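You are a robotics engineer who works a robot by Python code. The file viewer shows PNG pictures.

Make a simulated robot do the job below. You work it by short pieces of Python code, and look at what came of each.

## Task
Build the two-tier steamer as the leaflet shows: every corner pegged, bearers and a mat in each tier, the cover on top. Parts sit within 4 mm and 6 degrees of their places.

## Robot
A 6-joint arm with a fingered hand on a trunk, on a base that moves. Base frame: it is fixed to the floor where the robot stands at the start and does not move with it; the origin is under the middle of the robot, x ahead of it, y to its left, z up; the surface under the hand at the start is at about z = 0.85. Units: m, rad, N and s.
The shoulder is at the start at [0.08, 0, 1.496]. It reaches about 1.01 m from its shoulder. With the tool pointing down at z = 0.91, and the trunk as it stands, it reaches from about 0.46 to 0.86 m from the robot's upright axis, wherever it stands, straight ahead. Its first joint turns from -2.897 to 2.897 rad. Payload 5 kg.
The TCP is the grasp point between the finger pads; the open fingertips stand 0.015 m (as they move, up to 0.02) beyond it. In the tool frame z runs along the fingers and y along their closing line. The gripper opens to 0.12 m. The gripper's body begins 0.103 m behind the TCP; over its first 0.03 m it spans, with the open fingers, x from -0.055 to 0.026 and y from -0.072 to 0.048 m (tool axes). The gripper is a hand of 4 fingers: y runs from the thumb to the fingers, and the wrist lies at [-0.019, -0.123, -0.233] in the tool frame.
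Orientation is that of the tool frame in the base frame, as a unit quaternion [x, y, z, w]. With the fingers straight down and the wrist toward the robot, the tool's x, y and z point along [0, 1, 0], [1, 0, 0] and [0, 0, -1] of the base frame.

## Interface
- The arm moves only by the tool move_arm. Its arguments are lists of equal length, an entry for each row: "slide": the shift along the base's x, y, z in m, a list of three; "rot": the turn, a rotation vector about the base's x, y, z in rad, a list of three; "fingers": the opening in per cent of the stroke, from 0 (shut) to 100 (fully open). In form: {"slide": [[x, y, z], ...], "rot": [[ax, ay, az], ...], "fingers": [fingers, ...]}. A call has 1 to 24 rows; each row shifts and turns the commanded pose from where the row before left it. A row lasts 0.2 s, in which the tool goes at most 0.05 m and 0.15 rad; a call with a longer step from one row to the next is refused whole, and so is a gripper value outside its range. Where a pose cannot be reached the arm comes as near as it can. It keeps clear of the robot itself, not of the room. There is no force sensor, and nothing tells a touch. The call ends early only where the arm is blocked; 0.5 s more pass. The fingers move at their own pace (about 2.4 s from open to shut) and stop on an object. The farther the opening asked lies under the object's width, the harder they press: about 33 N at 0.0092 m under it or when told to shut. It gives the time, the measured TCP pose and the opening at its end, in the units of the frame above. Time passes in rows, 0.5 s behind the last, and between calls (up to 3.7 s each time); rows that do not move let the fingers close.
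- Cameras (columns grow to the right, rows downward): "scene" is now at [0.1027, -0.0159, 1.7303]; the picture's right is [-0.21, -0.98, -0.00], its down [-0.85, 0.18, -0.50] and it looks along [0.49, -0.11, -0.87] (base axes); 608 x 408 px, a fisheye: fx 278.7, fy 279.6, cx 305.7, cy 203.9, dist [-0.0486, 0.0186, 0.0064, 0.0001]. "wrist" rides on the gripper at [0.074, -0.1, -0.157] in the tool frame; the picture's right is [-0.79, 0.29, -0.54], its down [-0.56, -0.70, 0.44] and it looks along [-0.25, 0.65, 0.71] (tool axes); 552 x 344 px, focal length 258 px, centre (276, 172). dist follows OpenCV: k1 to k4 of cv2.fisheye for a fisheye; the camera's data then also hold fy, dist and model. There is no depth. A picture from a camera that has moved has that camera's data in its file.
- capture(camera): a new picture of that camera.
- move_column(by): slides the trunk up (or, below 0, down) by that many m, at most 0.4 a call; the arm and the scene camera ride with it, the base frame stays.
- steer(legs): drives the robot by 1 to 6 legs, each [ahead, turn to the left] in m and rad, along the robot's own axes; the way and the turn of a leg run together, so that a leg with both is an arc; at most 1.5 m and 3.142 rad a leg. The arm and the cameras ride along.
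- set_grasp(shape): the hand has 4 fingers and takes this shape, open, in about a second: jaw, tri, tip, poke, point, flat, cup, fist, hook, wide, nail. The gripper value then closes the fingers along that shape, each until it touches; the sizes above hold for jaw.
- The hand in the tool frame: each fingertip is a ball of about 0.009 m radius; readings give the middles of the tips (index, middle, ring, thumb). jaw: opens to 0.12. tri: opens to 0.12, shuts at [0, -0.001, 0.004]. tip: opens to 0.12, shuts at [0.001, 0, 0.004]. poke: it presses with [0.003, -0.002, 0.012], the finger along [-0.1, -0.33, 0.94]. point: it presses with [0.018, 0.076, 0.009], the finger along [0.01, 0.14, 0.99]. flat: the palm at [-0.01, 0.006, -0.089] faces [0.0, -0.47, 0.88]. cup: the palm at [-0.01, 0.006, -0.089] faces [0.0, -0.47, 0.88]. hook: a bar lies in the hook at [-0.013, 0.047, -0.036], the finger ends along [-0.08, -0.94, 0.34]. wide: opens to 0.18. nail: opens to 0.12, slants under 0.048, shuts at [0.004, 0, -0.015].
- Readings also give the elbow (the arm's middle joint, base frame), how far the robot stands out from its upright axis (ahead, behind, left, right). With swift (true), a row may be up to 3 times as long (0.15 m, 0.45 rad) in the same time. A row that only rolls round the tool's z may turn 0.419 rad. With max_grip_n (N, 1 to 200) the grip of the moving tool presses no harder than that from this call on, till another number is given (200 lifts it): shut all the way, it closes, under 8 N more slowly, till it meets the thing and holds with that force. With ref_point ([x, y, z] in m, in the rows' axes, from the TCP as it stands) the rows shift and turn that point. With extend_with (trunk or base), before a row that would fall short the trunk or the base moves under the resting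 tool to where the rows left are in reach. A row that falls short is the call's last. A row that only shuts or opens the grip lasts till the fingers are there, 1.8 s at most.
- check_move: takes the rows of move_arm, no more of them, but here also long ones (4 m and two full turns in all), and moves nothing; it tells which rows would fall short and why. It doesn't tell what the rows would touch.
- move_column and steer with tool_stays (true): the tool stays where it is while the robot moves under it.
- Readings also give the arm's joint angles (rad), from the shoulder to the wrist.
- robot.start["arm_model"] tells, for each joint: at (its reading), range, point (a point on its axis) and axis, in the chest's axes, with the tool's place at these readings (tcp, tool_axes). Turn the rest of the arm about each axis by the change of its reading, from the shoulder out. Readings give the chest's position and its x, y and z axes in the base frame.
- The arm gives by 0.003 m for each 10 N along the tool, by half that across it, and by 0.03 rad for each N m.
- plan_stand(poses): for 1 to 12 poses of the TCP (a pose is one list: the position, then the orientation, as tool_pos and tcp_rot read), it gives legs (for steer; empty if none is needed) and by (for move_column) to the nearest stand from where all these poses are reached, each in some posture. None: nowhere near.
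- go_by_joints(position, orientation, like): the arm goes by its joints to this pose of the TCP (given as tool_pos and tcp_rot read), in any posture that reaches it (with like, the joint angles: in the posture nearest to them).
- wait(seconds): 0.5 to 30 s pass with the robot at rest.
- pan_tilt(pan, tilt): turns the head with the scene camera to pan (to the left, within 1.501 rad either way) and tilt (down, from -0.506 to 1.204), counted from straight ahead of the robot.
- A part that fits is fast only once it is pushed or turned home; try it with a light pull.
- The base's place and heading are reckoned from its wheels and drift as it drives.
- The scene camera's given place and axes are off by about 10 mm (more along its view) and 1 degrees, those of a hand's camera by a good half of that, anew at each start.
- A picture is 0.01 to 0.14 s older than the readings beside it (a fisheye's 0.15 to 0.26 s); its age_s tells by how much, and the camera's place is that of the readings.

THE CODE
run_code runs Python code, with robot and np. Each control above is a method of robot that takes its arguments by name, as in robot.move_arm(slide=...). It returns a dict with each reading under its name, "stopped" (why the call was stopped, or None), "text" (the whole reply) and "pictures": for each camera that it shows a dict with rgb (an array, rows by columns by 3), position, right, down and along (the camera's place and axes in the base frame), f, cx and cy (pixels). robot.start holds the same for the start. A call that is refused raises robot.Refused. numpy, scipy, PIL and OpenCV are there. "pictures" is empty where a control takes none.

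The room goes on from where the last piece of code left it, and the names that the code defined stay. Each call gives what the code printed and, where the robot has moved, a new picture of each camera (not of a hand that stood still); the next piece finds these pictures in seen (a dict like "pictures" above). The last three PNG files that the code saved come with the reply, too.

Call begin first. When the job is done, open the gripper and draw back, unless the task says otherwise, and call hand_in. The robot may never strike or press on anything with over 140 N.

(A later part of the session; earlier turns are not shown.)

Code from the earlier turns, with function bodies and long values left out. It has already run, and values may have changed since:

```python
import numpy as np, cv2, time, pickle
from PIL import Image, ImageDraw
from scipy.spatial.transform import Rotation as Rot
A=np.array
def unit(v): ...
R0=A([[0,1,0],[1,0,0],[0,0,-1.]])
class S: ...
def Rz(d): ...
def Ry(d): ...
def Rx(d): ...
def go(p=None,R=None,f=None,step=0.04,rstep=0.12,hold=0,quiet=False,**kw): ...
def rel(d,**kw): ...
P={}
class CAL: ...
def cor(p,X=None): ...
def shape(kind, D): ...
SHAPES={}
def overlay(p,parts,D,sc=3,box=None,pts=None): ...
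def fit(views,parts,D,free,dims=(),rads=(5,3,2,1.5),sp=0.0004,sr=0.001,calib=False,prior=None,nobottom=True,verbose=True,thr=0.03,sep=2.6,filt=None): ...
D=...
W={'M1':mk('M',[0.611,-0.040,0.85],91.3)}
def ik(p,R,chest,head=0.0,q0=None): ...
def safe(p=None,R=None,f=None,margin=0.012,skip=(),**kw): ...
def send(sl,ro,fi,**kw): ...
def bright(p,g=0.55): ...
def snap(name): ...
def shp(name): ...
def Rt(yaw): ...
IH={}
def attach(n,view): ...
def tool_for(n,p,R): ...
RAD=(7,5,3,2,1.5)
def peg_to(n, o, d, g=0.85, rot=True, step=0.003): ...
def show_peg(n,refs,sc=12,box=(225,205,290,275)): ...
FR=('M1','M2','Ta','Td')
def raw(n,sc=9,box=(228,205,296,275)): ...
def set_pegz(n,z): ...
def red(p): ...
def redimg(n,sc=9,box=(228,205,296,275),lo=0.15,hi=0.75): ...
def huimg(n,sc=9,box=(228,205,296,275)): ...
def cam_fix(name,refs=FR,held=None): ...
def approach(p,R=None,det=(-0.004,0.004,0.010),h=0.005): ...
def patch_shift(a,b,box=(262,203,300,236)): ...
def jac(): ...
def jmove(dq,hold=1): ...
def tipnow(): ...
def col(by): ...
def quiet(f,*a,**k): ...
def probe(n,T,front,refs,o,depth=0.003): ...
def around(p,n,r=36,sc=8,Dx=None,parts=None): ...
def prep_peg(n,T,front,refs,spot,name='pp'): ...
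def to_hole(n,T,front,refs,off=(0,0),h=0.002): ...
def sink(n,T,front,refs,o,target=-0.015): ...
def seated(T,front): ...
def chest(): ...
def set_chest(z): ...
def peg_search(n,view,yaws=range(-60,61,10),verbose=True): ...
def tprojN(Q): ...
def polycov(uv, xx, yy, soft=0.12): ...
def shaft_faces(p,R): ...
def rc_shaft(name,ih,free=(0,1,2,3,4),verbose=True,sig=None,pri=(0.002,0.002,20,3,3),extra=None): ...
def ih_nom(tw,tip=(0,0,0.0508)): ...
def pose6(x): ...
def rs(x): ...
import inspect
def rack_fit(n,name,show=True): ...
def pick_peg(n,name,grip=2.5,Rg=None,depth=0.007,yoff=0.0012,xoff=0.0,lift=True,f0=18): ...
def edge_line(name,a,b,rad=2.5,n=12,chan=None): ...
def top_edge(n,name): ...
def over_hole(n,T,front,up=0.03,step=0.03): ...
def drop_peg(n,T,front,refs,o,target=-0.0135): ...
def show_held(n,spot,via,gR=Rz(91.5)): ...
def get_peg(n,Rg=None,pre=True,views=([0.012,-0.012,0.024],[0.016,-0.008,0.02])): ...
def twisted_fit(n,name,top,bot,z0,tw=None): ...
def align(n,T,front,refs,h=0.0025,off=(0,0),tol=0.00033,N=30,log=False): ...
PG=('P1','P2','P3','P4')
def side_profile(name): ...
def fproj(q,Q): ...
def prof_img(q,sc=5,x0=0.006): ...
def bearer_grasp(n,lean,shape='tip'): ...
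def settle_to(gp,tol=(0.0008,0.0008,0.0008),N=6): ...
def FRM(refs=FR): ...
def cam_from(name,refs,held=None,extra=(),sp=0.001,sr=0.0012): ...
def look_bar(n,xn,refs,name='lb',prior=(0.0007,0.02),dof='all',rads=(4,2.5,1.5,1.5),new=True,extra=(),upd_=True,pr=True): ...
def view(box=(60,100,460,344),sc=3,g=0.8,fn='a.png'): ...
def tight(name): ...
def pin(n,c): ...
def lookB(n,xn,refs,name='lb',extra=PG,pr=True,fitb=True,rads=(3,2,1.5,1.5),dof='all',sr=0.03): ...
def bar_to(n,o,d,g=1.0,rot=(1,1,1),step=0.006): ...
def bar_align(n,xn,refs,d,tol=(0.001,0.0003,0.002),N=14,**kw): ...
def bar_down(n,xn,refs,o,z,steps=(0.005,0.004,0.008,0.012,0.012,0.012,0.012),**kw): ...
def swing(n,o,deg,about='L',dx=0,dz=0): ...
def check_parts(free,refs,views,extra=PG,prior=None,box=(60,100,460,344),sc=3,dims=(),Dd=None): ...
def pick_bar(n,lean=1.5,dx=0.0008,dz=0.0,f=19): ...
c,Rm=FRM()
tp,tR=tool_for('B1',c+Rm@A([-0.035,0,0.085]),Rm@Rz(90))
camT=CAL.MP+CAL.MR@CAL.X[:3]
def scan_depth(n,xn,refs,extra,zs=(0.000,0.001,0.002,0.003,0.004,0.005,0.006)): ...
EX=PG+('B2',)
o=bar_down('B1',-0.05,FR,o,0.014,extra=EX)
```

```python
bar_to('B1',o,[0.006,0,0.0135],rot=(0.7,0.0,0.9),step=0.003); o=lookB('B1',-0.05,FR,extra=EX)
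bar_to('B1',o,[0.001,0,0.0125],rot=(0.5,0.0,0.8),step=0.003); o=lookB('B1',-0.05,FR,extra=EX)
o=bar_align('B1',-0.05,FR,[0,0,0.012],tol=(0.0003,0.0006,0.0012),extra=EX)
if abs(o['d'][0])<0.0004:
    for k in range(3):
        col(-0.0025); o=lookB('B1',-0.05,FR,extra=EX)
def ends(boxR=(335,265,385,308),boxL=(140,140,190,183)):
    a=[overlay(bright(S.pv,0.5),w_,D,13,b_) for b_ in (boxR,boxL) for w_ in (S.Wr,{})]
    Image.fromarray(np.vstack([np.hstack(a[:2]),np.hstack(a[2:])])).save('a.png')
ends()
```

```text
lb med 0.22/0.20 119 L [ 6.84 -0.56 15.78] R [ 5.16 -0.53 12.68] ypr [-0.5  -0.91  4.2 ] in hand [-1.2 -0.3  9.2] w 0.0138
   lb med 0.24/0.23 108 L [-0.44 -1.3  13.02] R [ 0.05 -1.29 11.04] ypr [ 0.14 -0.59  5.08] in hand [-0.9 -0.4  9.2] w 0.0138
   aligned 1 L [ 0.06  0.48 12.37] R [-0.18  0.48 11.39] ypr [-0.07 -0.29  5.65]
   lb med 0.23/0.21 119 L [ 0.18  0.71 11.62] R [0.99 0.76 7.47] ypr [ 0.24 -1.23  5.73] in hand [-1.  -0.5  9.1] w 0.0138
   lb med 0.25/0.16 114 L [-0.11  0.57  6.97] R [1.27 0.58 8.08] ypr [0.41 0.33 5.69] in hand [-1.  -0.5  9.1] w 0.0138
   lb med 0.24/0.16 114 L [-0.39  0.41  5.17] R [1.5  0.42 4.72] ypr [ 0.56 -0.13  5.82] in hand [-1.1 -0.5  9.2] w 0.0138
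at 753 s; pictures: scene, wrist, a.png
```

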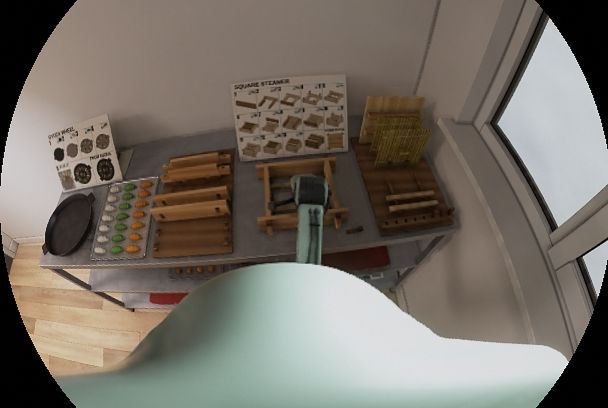

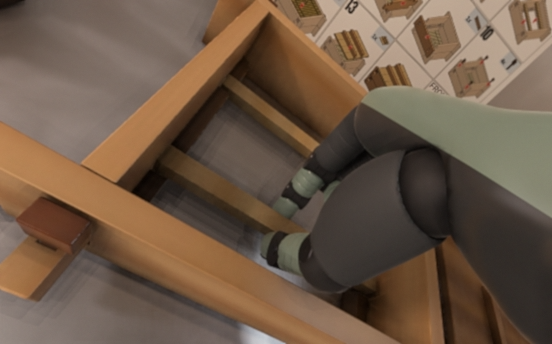

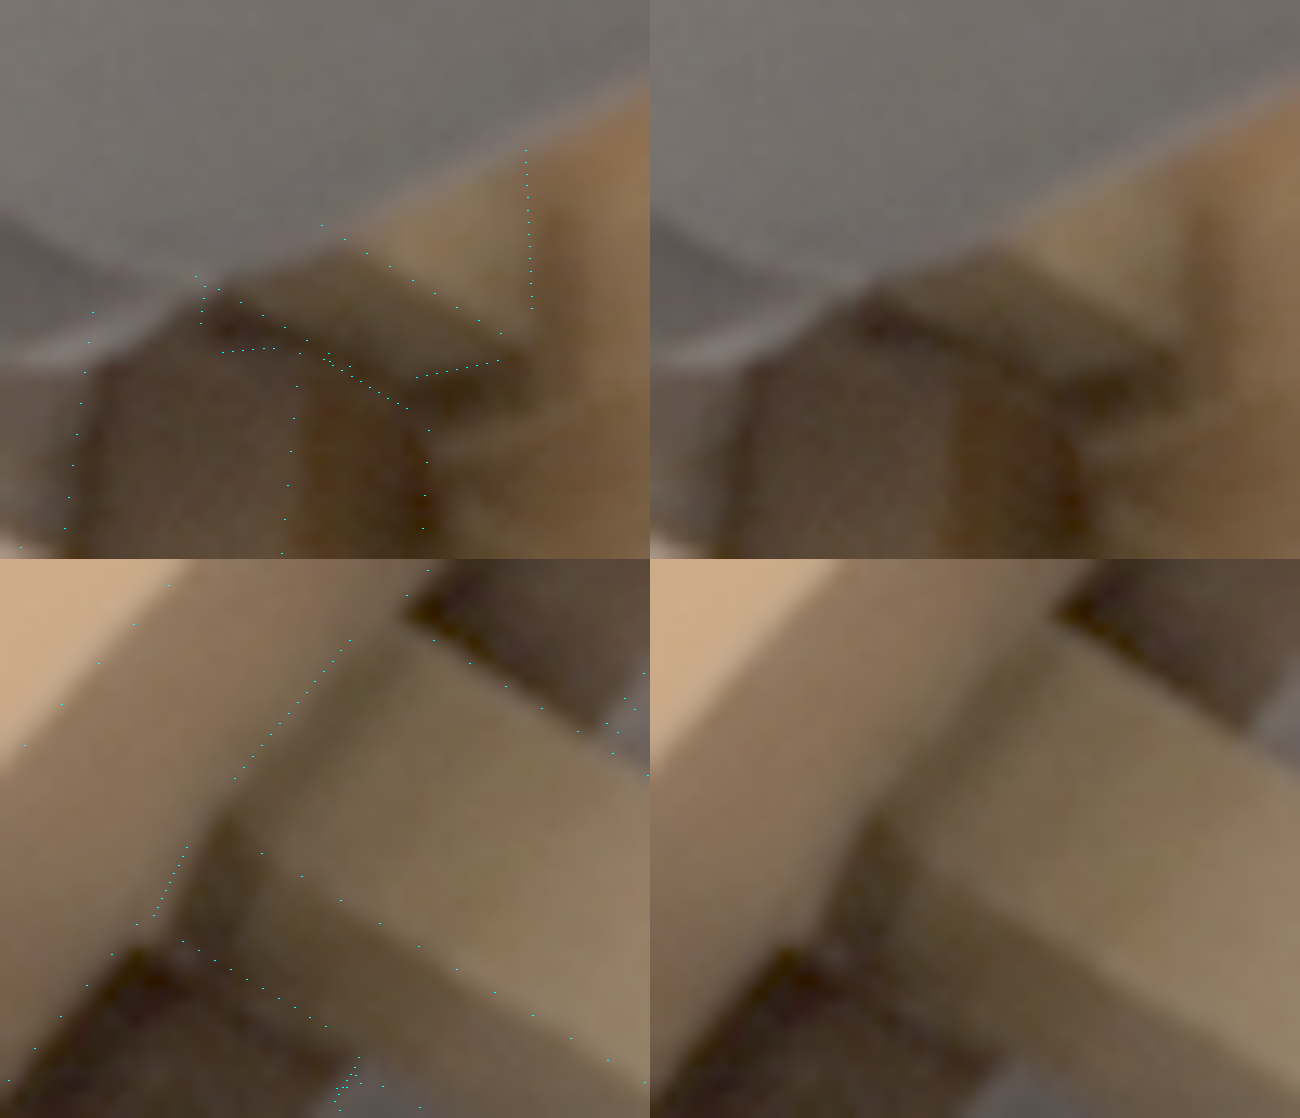

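```python
col(-0.002); o=lookB('B1',-0.05,FR,extra=EX)
if max(o['L'][2],o['R'][2])<0.0045:
    send([[0.0003,0,0]]*3+[[0,0,0]],[[0,0,0]]*4,[17]*4); print(S.w,S.ft[[0,3]])
    col(0.02); col(0.06)
    c,Rm=FRM(); W['B1']['p']=c+Rm@A([-0.05,0,0.010]); W['B1']['R']=Rm@Rz(90)
    set_chest(1.52); go(hold=2,quiet=True)
    ps=check_parts({'B1':'xyzpr','B2':'xyzpr'},FR,[([0.49,-0.06,1.0],Rt(0)),([0.50,-0.13,1.0],Rt(-70)),([0.45,-0.1,1.0],Rt(-25))],box=(0,100,400,344))
    for k in ('B1','B2'): print(k,Rm.T@(W[k]['p']-c))
```

```text
lb med 0.28/0.14 115 L [-0.43  0.46  3.09] R [1.43 0.47 2.78] ypr [ 0.55 -0.09  4.59] in hand [-1.  -0.7  9.2] w 0.0129
0.0204 [[ 0.0009  0.019   0.0056]
 [ 0.0003 -0.0199  0.0028]]
chest [-0.1197, 0.0001, 1.5193] elbow [0.0191, -0.0104, 1.1189]
t 759.8 p [ 0.4627 -0.0432  0.954 ] err mm [-1.3 -0.4  2.1] rot err deg [0.35 0.2  0.11] w 0.0205
fit: n 2327 med|e| 0.20 px inl 0.88
   M1 p [614.9 -40.8 850.7] ypr [91.59  0.    0.  ] sd [0. 0. 0.] [0. 0. 0.] n 521
   M2 p [405.4 -46.8 850.7] ypr [91.48  0.    0.  ] sd [0. 0. 0.] [0. 0. 0.] n 206
   Ta p [ 512.8 -148.8  850.7] ypr [1.57 0.   0.  ] sd [0. 0. 0.] [0. 0. 0.] n 567
   Td p [507.3  61.4 850.7] ypr [-178.49    0.      0.  ] sd [0. 0. 0.] [0. 0. 0.] n 390
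   B1 p [460.6 -44.9 862.5] ypr [91.61  0.34  0.01] sd [0.2 0.2 0.9] [0.89 0.   0.24] n 324
   B2 p [559.8 -42.8 861.4] ypr [91.38  0.43  0.01] sd [0.3 0.2 0.5] [0.46 0.   0.24] n 319
B1 [-0.0495  0.0001  0.0118]
B2 [ 0.0497 -0.0005  0.0107]
at 766 s; pictures: scene, wrist, a.png
```

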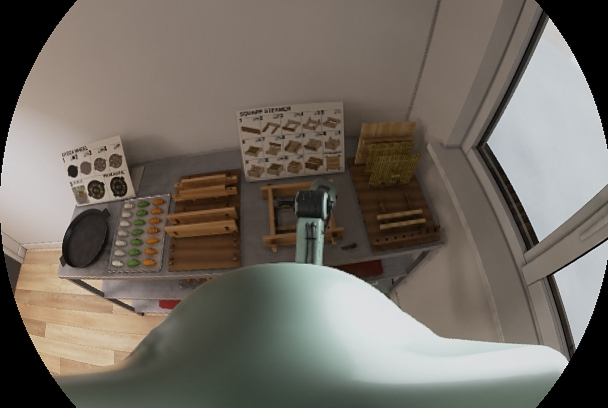

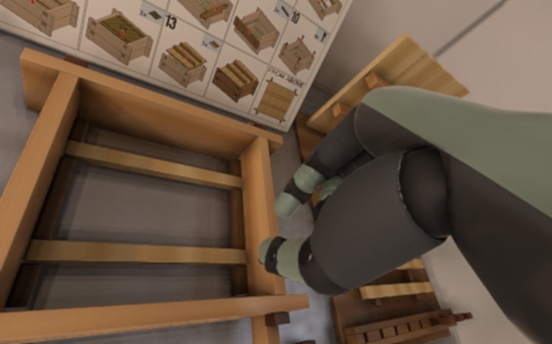

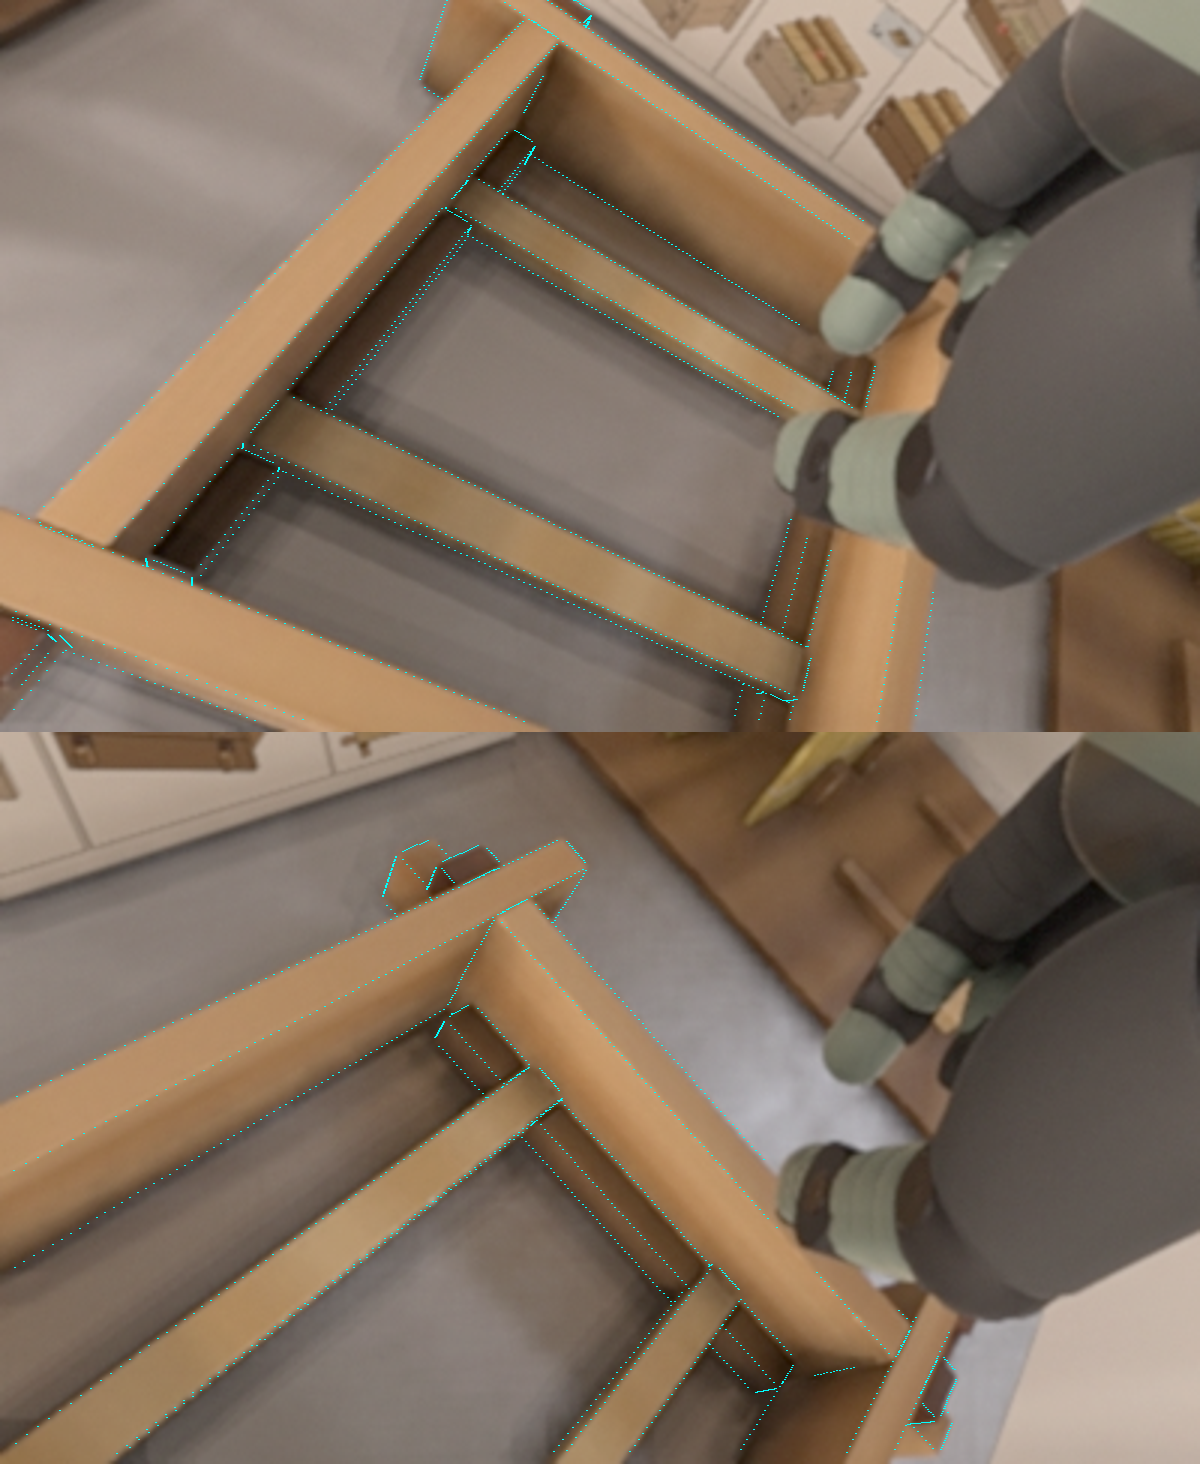

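```python
vs=[cor('c%d'%i) for i in range(3)]
for i,(p,R) in enumerate([([0.42,-0.07,1.02],Rt(0)),([0.52,-0.10,0.99],Rt(-95)),([0.52,-0.15,0.97],Rt(-100))]):
    safe(A(p),R,hold=2,quiet=True,margin=0.006); snap('d%d'%i); vs.append(cor('d%d'%i))
Wb={k:W[k] for k in FR+PG+('B2','B1')}
ps=fit(vs,Wb,D,{**{k:'' for k in FR},'B2':'xyzpr','B1':'xyzpr'},rads=RAD,sp=0.001,sr=0.0012)
for k in ('B1','B2'): print(k,Rm.T@(W[k]['p']-c))
Image.fromarray(np.vstack([overlay(bright(p,0.7),Wb,D,3,(40,100,440,344)) for p in (ps[3],ps[5])])).save('a.png')
```

```text
fit: n 4067 med|e| 0.20 px inl 0.86
   M1 p [614.9 -40.8 850.7] ypr [91.59  0.    0.  ] sd [0. 0. 0.] [0. 0. 0.] n 858
   M2 p [405.4 -46.8 850.7] ypr [91.48  0.    0.  ] sd [0. 0. 0.] [0. 0. 0.] n 458
   Ta p [ 512.8 -148.8  850.7] ypr [1.57 0.   0.  ] sd [0. 0. 0.] [0. 0. 0.] n 1066
   Td p [507.3  61.4 850.7] ypr [-178.49    0.      0.  ] sd [0. 0. 0.] [0. 0. 0.] n 641
   B2 p [560.1 -42.8 860.9] ypr [91.61  0.13  0.  ] sd [0.2 0.1 0.3] [0.28 0.   0.15] n 521
   B1 p [460.8 -44.7 861.1] ypr [91.65 -0.02 -0.  ] sd [0.1 0.1 0.3] [0.33 0.   0.12] n 523
B1 [-0.0492  0.0003  0.0104]
B2 [ 0.0501 -0.0005  0.0102]
at 772 s; pictures: scene, wrist, a.png
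```

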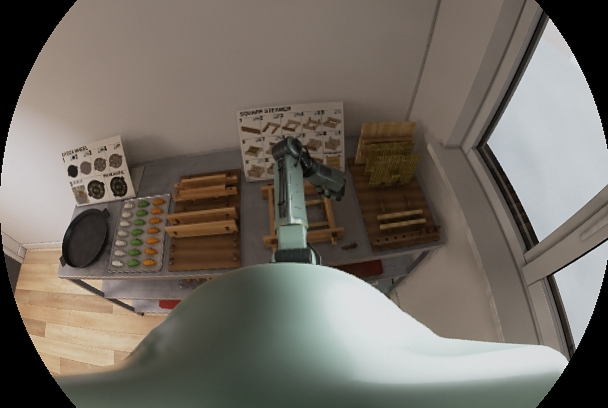

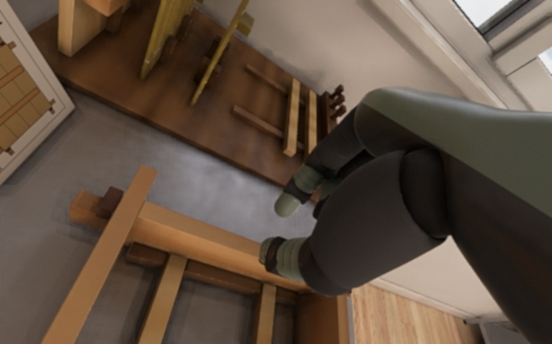

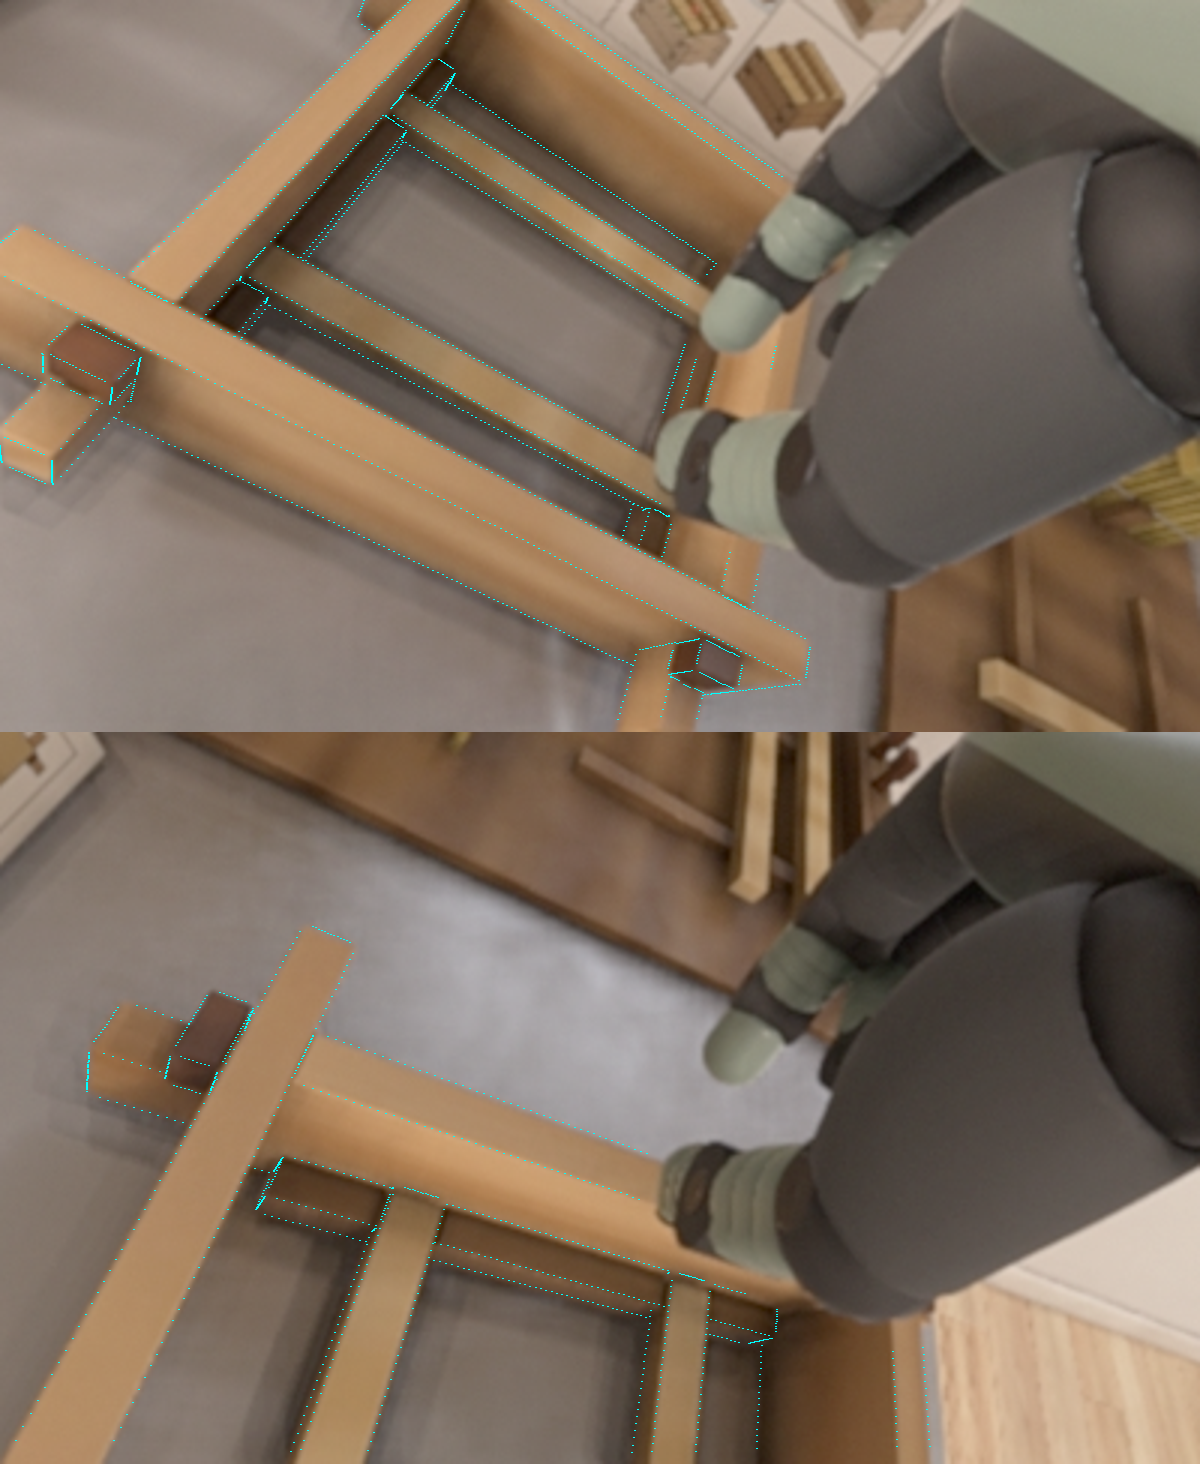

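```python
print(robot.start['arm_model'])
ms=[]
def Rl(yaw,lean,roll=0): return Rz(yaw)@Ry(-lean)@Rx(roll)@R0
safe(A([0.48,-0.2,1.06]),Rt(-40),hold=1,quiet=True); set_chest(1.46); go(hold=2,quiet=True)
for i,(p,R) in enumerate([([0.50,-0.36,1.05],Rl(-45,10)),([0.49,-0.43,1.02],Rl(-25,15)),([0.53,-0.27,1.08],Rl(-70,5)),([0.50,-0.42,1.10],Rl(-35,5))]):
    try:
        safe(A(p),R,hold=2,quiet=True,margin=0.01); snap('mt%d'%i); ms.append('mt%d'%i)
    except RuntimeError as e: print(i,e)
Image.fromarray(np.vstack([np.hstack([P[k]['rgb'] for k in (ms+ms)[:2]]),np.hstack([P[k]['rgb'] for k in (ms+ms)[2:4]])])).resize((1656,1032),Image.BICUBIC).save('a.png')
```

```text
{'at': [0.67876, 0.63233, 0.0, 1.65003, 0.39287, -1.73835, -0.5037], 'range': [[-2.86234, 2.86234], [-1.15192, 2.16421], [0.0, 0.0], [0.03491, 2.56563], [-2.86234, 2.86234], [-2.00713, 2.00713], [-3.00197, 3.00197]], 'point': [[0.0798, 0.0002, 0.1051], [0.0799, 0.0002, 0.0001], [0.136, -0.0451, -0.0984], [0.2915, -0.1705, -0.3054], [0.3752, -0.2381, -0.2637], [0.5115, -0.348, -0.1128], [0.5536, -0.348, -0.1687]], 'axis': [[0.0001, -0.0001, -1.0], [-0.6278, -0.7783, 0.0], [0.0, 0.0, 0.0], [-0.6278, -0.7783, 0.0], [0.5895, -0.4755, 0.653], [-0.3855, -0.876, -0.2898], [0.6017, -0.0005, -0.7988]], 'slides': [False, False, False, False, False, False, False], 'tcp': [0.6344, -0.3287, -0.3458], 'tool_axes': [[-0.0001, 1.0, -0.0006], [1.0, 0.0001, -0.0002], [-0.0002, -0.0006, -1.0]]}
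chest [-0.1193, -0.0004, 1.4611] elbow [0.1018, -0.0435, 1.0782]
t 776.7 p [ 0.4783 -0.2005  1.06  ] err mm [-1.7 -0.5  0. ] rot err deg [-0.34 -0.15 -0.21] w 0.0205
at 784 s; pictures: scene, wrist, a.png
```

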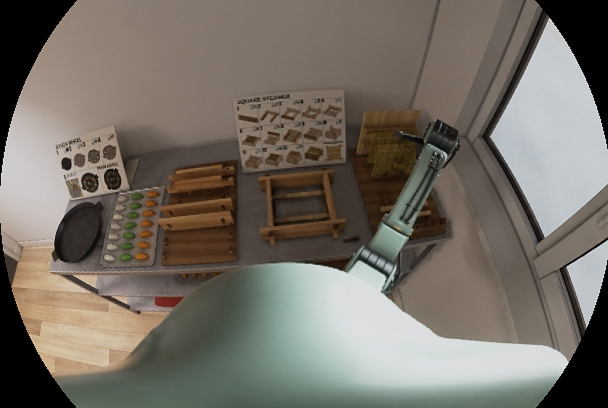

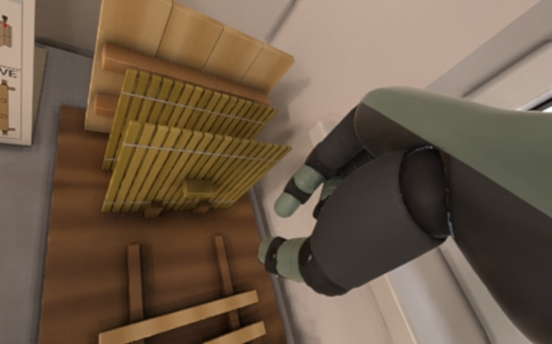

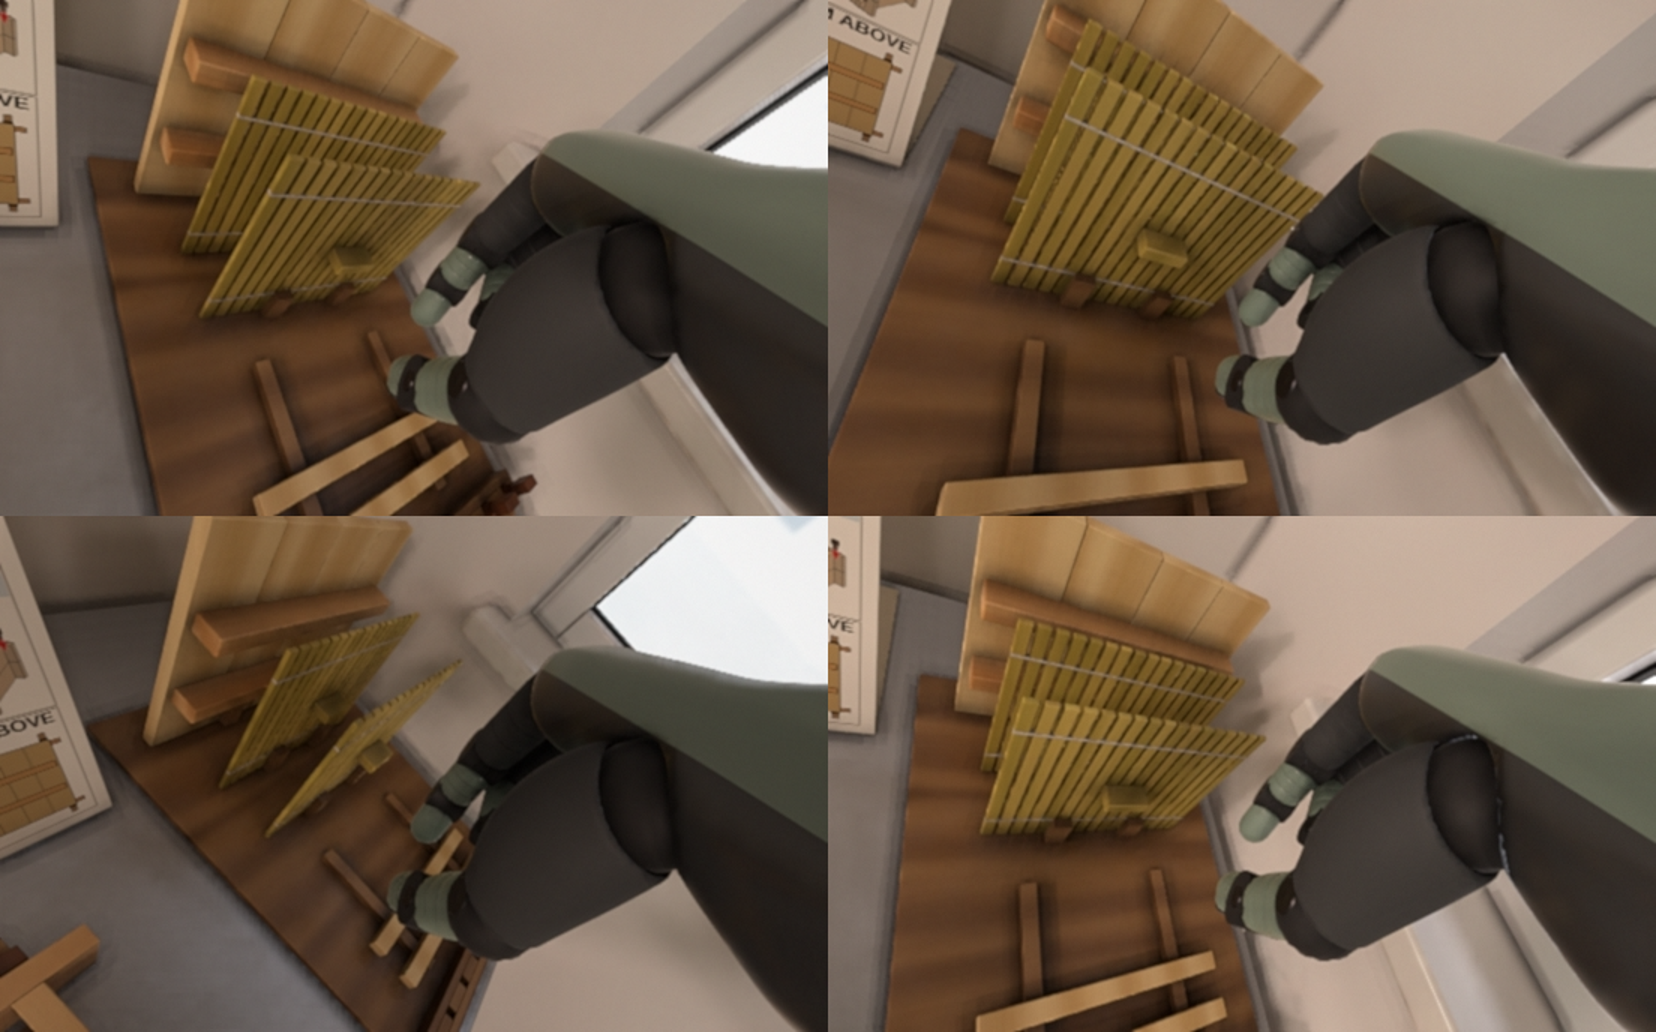

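```python
def tri3(obs):
    M=np.zeros((3,3)); b=np.zeros(3); rs=[]
    for k,u in obs:
        q=cor(k); d=unit(q['along']+q['right']*(u[0]-276)/258+q['down']*(u[1]-172)/258); N=np.eye(3)-np.outer(d,d); M+=N; b+=N@q['position']; rs.append((N,q['position']))
    X=np.linalg.solve(M,b); return X,np.round([np.linalg.norm(N@(X-p))*1e3 for N,p in rs],1)
off=[(0,0),(828,0),(0,516),(828,516)]
def cc_(i,u,v): return ('mt%d'%i,((u-off[i][0]+0.5)/1.5-0.5,(v-off[i][1]+0.5)/1.5-0.5))
pts={'m1 TL':[cc_(0,290,155),cc_(1,1085,68),cc_(2,338,738),cc_(3,1023,700)],'m1 TR':[cc_(0,478,183),cc_(2,460,660),cc_(3,1265,737)],'m1 BL':[cc_(0,203,316),cc_(1,993,279),cc_(2,268,835),cc_(3,982,833)],
'm2 TL':[cc_(0,253,77),cc_(1,1090,20),cc_(2,286,650),cc_(3,1019,620)],'m2 TR':[cc_(0,445,129),cc_(1,1296,146),cc_(2,419,614),cc_(3,1243,680)],'m2 BL':[cc_(0,184,251),cc_(1,1005,220),cc_(2,222,786),cc_(3,983,770)],
'h TLf':[cc_(0,334,266),cc_(1,1140,246),cc_(3,1106,806)],'h TRf':[cc_(0,378,266),cc_(1,1186,262),cc_(3,1149,806)],
'c TR':[cc_(0,457,55),cc_(1,1322,84),cc_(2,410,527),cc_(3,1270,604)],'c BL':[cc_(0,143,191),cc_(1,992,163),cc_(2,153,744),cc_(3,958,709)],
'b1 Lfront top':[cc_(0,201,66),cc_(2,216,638),cc_(3,985,604)]}
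X3={}
for k,v in pts.items(): X3[k],r=tri3(v); print(k,np.round(X3[k]*1e3,1),r)
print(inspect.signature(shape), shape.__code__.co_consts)
```

```text
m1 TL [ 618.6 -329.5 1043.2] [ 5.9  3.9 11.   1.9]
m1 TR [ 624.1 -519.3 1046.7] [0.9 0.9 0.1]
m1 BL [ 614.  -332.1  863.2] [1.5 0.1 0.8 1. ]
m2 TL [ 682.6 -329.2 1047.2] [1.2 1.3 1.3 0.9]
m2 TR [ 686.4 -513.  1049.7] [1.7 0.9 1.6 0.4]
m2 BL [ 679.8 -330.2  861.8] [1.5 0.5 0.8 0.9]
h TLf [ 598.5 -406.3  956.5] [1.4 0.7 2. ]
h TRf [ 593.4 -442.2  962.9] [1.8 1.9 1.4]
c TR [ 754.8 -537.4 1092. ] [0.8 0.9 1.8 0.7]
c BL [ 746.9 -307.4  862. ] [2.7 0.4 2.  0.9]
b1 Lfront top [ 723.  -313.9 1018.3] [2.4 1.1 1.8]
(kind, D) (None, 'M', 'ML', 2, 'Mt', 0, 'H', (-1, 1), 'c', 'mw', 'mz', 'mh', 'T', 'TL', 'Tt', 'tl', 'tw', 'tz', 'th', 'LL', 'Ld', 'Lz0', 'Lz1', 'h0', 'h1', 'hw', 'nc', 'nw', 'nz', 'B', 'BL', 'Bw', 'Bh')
at 784 s; pictures: none, as the robot has not moved
```

```python
D.update(Aa=0.188,Ab=0.188,At=0.004,Ahl=0.036,Ahw=0.012,Ahh=0.020,Ca=0.232,Cb=0.232,Ct=0.010,Cl=0.21,Cw=0.018,Ch=0.024,Cc=0.04)
SHAPES['A']=lambda D:([A([[-D['Aa']/2,-D['Ab']/2,0],[D['Aa']/2,D['Ab']/2,D['At']]]),A([[-D['Ahl']/2,-D['Ahw']/2,D['At']],[D['Ahl']/2,D['Ahw']/2,D['At']+D['Ahh']]])],[])
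SHAPES['C']=lambda D:([A([[-D['Ca']/2,-D['Cb']/2,0],[D['Ca']/2,D['Cb']/2,D['Ct']]])]+[A([[-D['Cl']/2,s*D['Cc']-D['Cw']/2,D['Ct']],[D['Cl']/2,s*D['Cc']+D['Cw']/2,D['Ct']+D['Ch']]]) for s in (-1,1)],[])
Rup=np.c_[[0,1,0],[0,0,-1],[-1,0,0]].astype(float)
W['A1']=dict(kind='A',p=A([0.6235,-0.4245,0.955]),R=Rz(1.42)@Ry(2)@Rup)
W['A2']=dict(kind='A',p=A([0.687,-0.4225,0.955]),R=Rz(1.42)@Ry(1.2)@Rup)
W['C']=dict(kind='C',p=A([0.761,-0.422,0.977]),R=Rz(1.42)@Ry(0.5)@Rup)
Wm={k:W[k] for k in ('A1','A2','C')}
vs=[cor(k) for k in ms+['e1','e2','d2']]
ps=fit(vs,Wm,D,{k:'all' for k in Wm},dims=('Aa','Ab','At','Ahl','Ahw','Ahh','Ca','Cb','Ct','Cl','Cw','Ch','Cc'),rads=(4,3,2,1.5,1.5),sp=0.0005,sr=0.001,nobottom=False,prior={k:(0.004,0.03) for k in Wm})
a=[overlay(bright(p,0.7),Wm,D,3,(60,0,330,230)) for p in ps[:4]]
Image.fromarray(np.vstack([np.hstack(a[:2]),np.hstack(a[2:])])).save('a.png')
```

```text
fit: n 5078 med|e| 0.25 px inl 0.75
   A1 p [ 619.2 -424.3  955.8] ypr [ 91.14  -0.1  -89.76] sd [0.4 0.4 0.4] [0.07 0.11 0.09] n 2271
   A2 p [ 683.9 -421.8  955.6] ypr [ 91.25  -0.18 -89.51] sd [0.5 0.4 0.5] [0.08 0.13 0.12] n 1395
   C p [ 758.7 -419.2  980.1] ypr [ 92.44  -0.2  -90.77] sd [0.6 0.4 0.4] [0.08 0.14 0.13] n 1412
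   Aa=188.9(0.5) Ab=187.9(0.5) At=0.5(0.1) Ahl=34.7(0.2) Ahw=12.4(0.2) Ahh=23.3(0.2) Ca=232.1(0.6) Cb=233.9(0.6) Ct=12.1(0.2) Cl=210.8(0.7) Cw=18.5(0.4) Ch=22.1(0.3) Cc=40.2(0.2)
at 784 s; pictures: a.png
```

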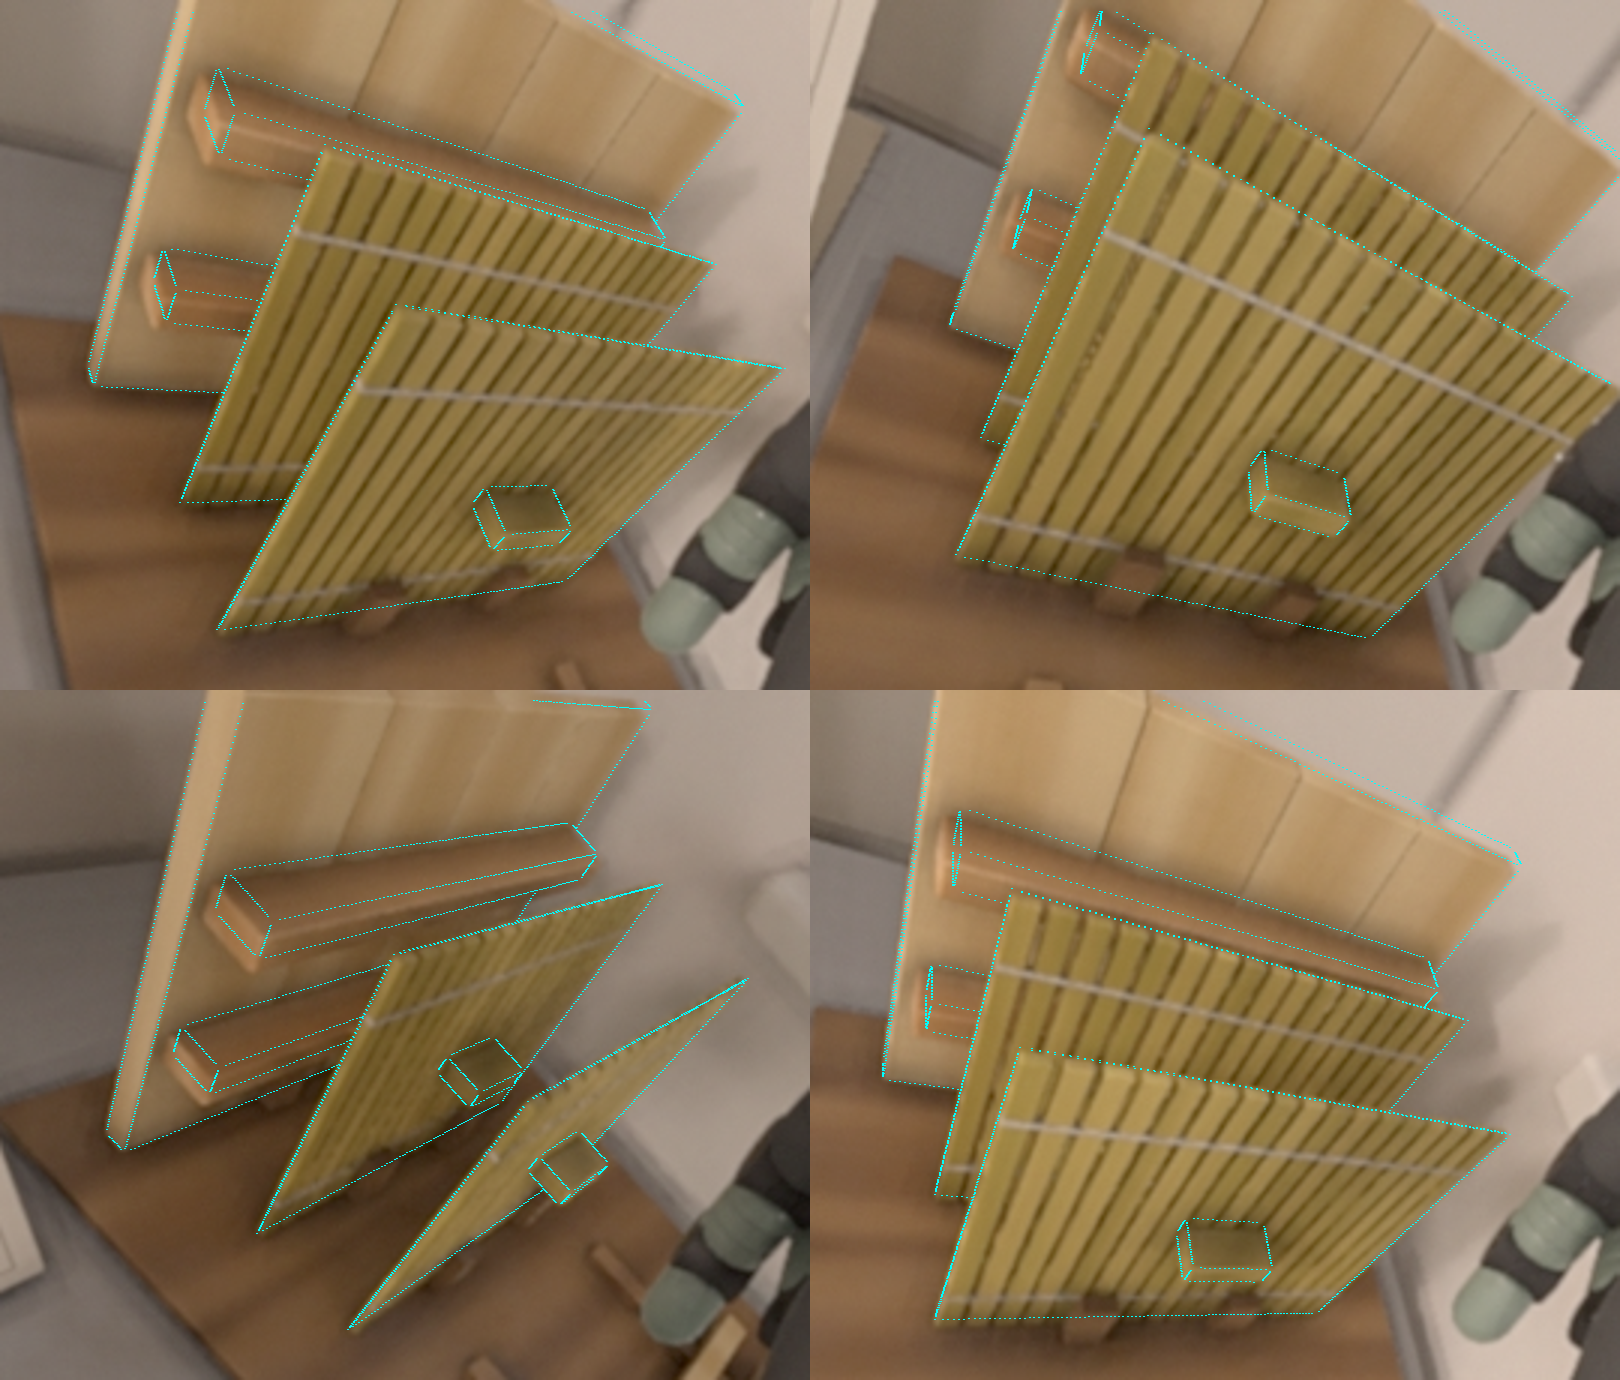

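```python
D.update(At=0.004,Ahh=0.021,Cl=0.222,Ct=0.012,Cb=0.232,Aa=0.19,Ab=0.19)
for k in ('A1','A2'): W[k]['p']=W[k]['p']+[0.0018,0,0]
ps=fit(vs,Wm,D,{k:'all' for k in Wm},dims=('Aa','Ab','Ahl','Ahw','Ahh','Ca','Cb','Ct','Cl','Cw','Ch','Cc'),rads=(3,2,1.5,1.5),sp=0.0005,sr=0.001,nobottom=False,prior={k:(0.003,0.02) for k in Wm},sep=3.5)
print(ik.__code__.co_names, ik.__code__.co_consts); print(S.r['joint angles'])
r=ik(S.p,S.R,A(S.r['chest position'])); print(r)
```

```text
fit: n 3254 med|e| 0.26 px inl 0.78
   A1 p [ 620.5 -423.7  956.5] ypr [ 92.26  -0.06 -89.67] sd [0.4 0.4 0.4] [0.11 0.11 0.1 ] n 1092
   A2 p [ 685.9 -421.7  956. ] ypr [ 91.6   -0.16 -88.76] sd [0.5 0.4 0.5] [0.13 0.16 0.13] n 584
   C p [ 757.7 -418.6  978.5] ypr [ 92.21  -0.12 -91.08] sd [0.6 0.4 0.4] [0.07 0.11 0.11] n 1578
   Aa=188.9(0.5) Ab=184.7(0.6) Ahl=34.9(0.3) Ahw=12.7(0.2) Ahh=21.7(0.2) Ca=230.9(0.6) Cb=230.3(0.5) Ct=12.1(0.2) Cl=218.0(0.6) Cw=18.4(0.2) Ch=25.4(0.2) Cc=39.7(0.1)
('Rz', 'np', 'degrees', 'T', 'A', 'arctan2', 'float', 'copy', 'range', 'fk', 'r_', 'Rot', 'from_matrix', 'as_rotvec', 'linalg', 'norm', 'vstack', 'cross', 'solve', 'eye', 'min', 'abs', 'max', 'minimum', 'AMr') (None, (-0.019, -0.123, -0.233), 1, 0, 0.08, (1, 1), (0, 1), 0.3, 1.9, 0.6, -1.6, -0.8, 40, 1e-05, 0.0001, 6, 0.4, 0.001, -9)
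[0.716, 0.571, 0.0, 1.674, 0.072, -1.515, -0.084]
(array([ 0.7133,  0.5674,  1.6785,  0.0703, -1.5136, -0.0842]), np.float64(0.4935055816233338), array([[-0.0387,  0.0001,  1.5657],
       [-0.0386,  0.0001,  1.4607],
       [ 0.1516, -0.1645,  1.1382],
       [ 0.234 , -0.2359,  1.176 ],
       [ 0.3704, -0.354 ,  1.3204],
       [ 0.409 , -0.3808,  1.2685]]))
at 784 s; pictures: none, as the robot has not moved
```

```python
LIM=A([[-2.862,2.862],[-1.152,2.164],[0.035,2.566],[-2.862,2.862],[-2.007,2.007],[-3.002,3.002]])
def sols(p,R,chest,N=24):
    out=[]; r_=np.random.default_rng(0)
    for i in range(N):
        q0=A([0.7,0.5,1.6,r_.uniform(-3,3),r_.uniform(-2,2),r_.uniform(-3,3)])
        q,m,pts=ik(p,R,chest,0.0,q0)
        if m<-5: continue
        q=(q+np.pi)%(2*np.pi)-np.pi; m=np.minimum(q-LIM[:,0],LIM[:,1]-q).min()
        if q[2]>0 and abs(q[0])<1.6 and not any(np.abs(q-o_[0]).max()<0.05 for o_ in out): out.append((q,m,pts))
    return out
hp=W['A1']['p']+W['A1']['R']@A([0,0,0.015]); print(hp)
for cz in (1.30,1.45,1.55):
  for lean in (90,70):
    for roll in (180,0):
        R=Rl(1.5,lean)@Rz(roll)
        for q,m,pts in sols(hp,R,A([-0.12,0,cz])): print(cz,lean,roll,np.round(q,2),'m %.2f'%m,'elbow',np.round(pts[2],2),'wrist',np.round(pts[4],2))
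```

```text
[ 0.6055 -0.4243  0.9566]
1.3 90 180 [ 0.78  0.58  1.4   0.64 -1.3   2.38] m 0.62 elbow [ 0.14 -0.18  0.98] wrist [ 0.37 -0.41  1.08]
1.3 90 180 [ 0.78  0.58  1.4  -2.5   1.3  -0.76] m 0.36 elbow [ 0.14 -0.18  0.98] wrist [ 0.37 -0.41  1.08]
1.3 70 180 [ 0.72  0.74  1.32  0.38 -1.61  2.5 ] m 0.40 elbow [ 0.19 -0.2   1.03] wrist [ 0.43 -0.41  1.15]
1.3 70 180 [ 0.72  0.74  1.32 -2.76  1.61 -0.64] m 0.10 elbow [ 0.19 -0.2   1.03] wrist [ 0.43 -0.41  1.15]
1.3 70 0 [ 0.86  0.58  0.92  1.99 -0.95 -1.88] m 0.87 elbow [ 0.13 -0.19  0.98] wrist [ 0.35 -0.45  0.92]
1.3 70 0 [ 0.86  0.58  0.92 -1.15  0.95  1.26] m 0.89 elbow [ 0.13 -0.19  0.98] wrist [ 0.35 -0.45  0.92]
1.45 90 180 [ 0.78  0.54  1.02  0.77 -0.98  2.08] m 0.92 elbow [ 0.13 -0.17  1.12] wrist [ 0.37 -0.41  1.08]
1.45 90 180 [ 0.78  0.54  1.02 -2.37  0.98 -1.06] m 0.49 elbow [ 0.13 -0.17  1.12] wrist [ 0.37 -0.41  1.08]
1.45 70 180 [ 0.72  0.66  1.02  0.4  -1.26  2.36] m 0.65 elbow [ 0.17 -0.18  1.15] wrist [ 0.43 -0.41  1.15]
1.45 70 180 [ 0.72  0.66  1.02 -2.74  1.26 -0.79] m 0.12 elbow [ 0.17 -0.18  1.15] wrist [ 0.43 -0.41  1.15]
1.55 90 180 [ 0.78  0.72  0.37  1.12 -0.7   1.57] m 0.33 elbow [ 0.17 -0.21  1.27] wrist [ 0.37 -0.41  1.08]
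1.55 90 180 [ 0.78  0.72  0.37 -2.02  0.7  -1.57] m 0.34 elbow [ 0.17 -0.21  1.27] wrist [ 0.37 -0.41  1.08]
1.55 70 180 [ 0.72  0.74  0.57  0.48 -0.93  2.18] m 0.54 elbow [ 0.19 -0.2   1.28] wrist [ 0.43 -0.41  1.15]
1.55 70 180 [ 0.72  0.74  0.57 -2.66  0.93 -0.96] m 0.20 elbow [ 0.19 -0.2   1.28] wrist [ 0.43 -0.41  1.15]
at 784 s; pictures: none, as the robot has not moved
```

```python
from scipy.spatial.transform import Slerp
def path_margin(poses,chest,q0,n=8):
    q=A(q0,float); out=[]
    for (p0,Ra),(p1,Rb) in zip(poses[:-1],poses[1:]):
        sl=Slerp([0,1],Rot.from_matrix([Ra,Rb])); mm=9; mx=0
        for t in np.linspace(0,1,n+1):
            qn,m,pts=ik(p0+(p1-p0)*t,sl(t).as_matrix(),chest,0.0,q); mx=max(mx,np.abs(qn-q).max() if t>0 else 0); q=qn; mm=min(mm,m)
        out.append((round(mm,2),round(mx,2),np.round(q,2).tolist()))
    return out
j=A(S.r['joint angles'])[[0,1,3,4,5,6]]
Rflip=Rl(1.5,90)@Rz(180)
poses=[(S.cp,S.cR),(A([0.52,-0.17,1.10]),Rl(-20,5)),(A([0.54,-0.17,1.12]),Ry(-35)@Rl(-90,0)),(A([0.54,-0.17,1.12]),Rflip),(A([0.54,-0.40,1.03]),Rflip),(A([0.5995,-0.424,0.9566]),Rflip)]
for r in path_margin(poses,A([-0.12,0,1.48]),j): print(r)
```

```text
(np.float64(0.39), np.float64(0.06), [0.32, 0.34, 2.01, -0.02, -1.62, 0.02])
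(np.float64(0.39), np.float64(0.18), [0.11, 0.29, 2.01, -0.58, -1.62, 1.43])
(np.float64(0.24), np.float64(0.18), [0.42, 0.1, 2.08, 0.37, -1.33, 2.77])
(np.float64(0.24), np.float64(0.11), [0.84, 0.36, 1.44, 0.71, -1.2, 2.22])
(np.float64(0.78), np.float64(0.08), [0.79, 0.54, 0.93, 0.82, -0.92, 2.0])
at 784 s; pictures: none, as the robot has not moved
```

```python
safe(A([0.50,-0.2,1.11]),Rl(-20,5),hold=1,quiet=True); shp('tri'); go(f=21,hold=2,quiet=True,max_grip_n=12); set_chest(1.48); go(hold=2,quiet=True)
safe(A([0.53,-0.18,1.12]),Ry(-35)@Rl(-90,0),hold=1,quiet=True)
safe(A([0.52,-0.21,1.12]),Rflip,hold=1)
safe(A([0.52,-0.40,1.04]),Rflip,hold=1)
set_chest(1.43); go(hold=2,quiet=True)
safe(A([0.545,-0.424,0.962]),Rflip,hold=2,margin=0.006)
print(S.r['joint angles'],S.r['stands out'])
snap('n0'); q=cor('n0')
Image.fromarray(overlay(bright(q,0.7),Wm,D,3,(60,0,460,344))).save('a.png')
```

```text
chest [-0.1198, 0.0, 1.4792] elbow [0.1201, -0.0675, 1.1066]
t 790.9 p [ 0.5002 -0.1992  1.107 ] err mm [ 0.2  0.8 -3. ] rot err deg [0.03 0.31 0.11] w 0.0248
t 798.0 p [ 0.5188 -0.2105  1.1215] err mm [-1.2 -0.5  1.5] rot err deg [-0.06  0.06  0.05] w 0.0248
t 799.8 p [ 0.52   -0.3999  1.0428] err mm [0.  0.1 2.8] rot err deg [-0.29  0.05  0.28] w 0.0248
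chest [-0.1189, -0.0006, 1.433] elbow [0.073, -0.1416, 1.0676]
t 801.6 p [ 0.5215 -0.4013  1.043 ] err mm [ 1.5 -1.3  3. ] rot err deg [-0.23  0.11 -0.01] w 0.0248
t 803.4 p [ 0.5416 -0.4243  0.9628] err mm [-3.4 -0.3  0.8] rot err deg [-0.11 -0.    0.22] w 0.0248
[0.869, 0.407, 0.0, 1.312, 0.749, -1.154, 2.133] [0.679, 0.296, 0.338, 0.52]
at 803 s; pictures: scene, wrist, a.png
```

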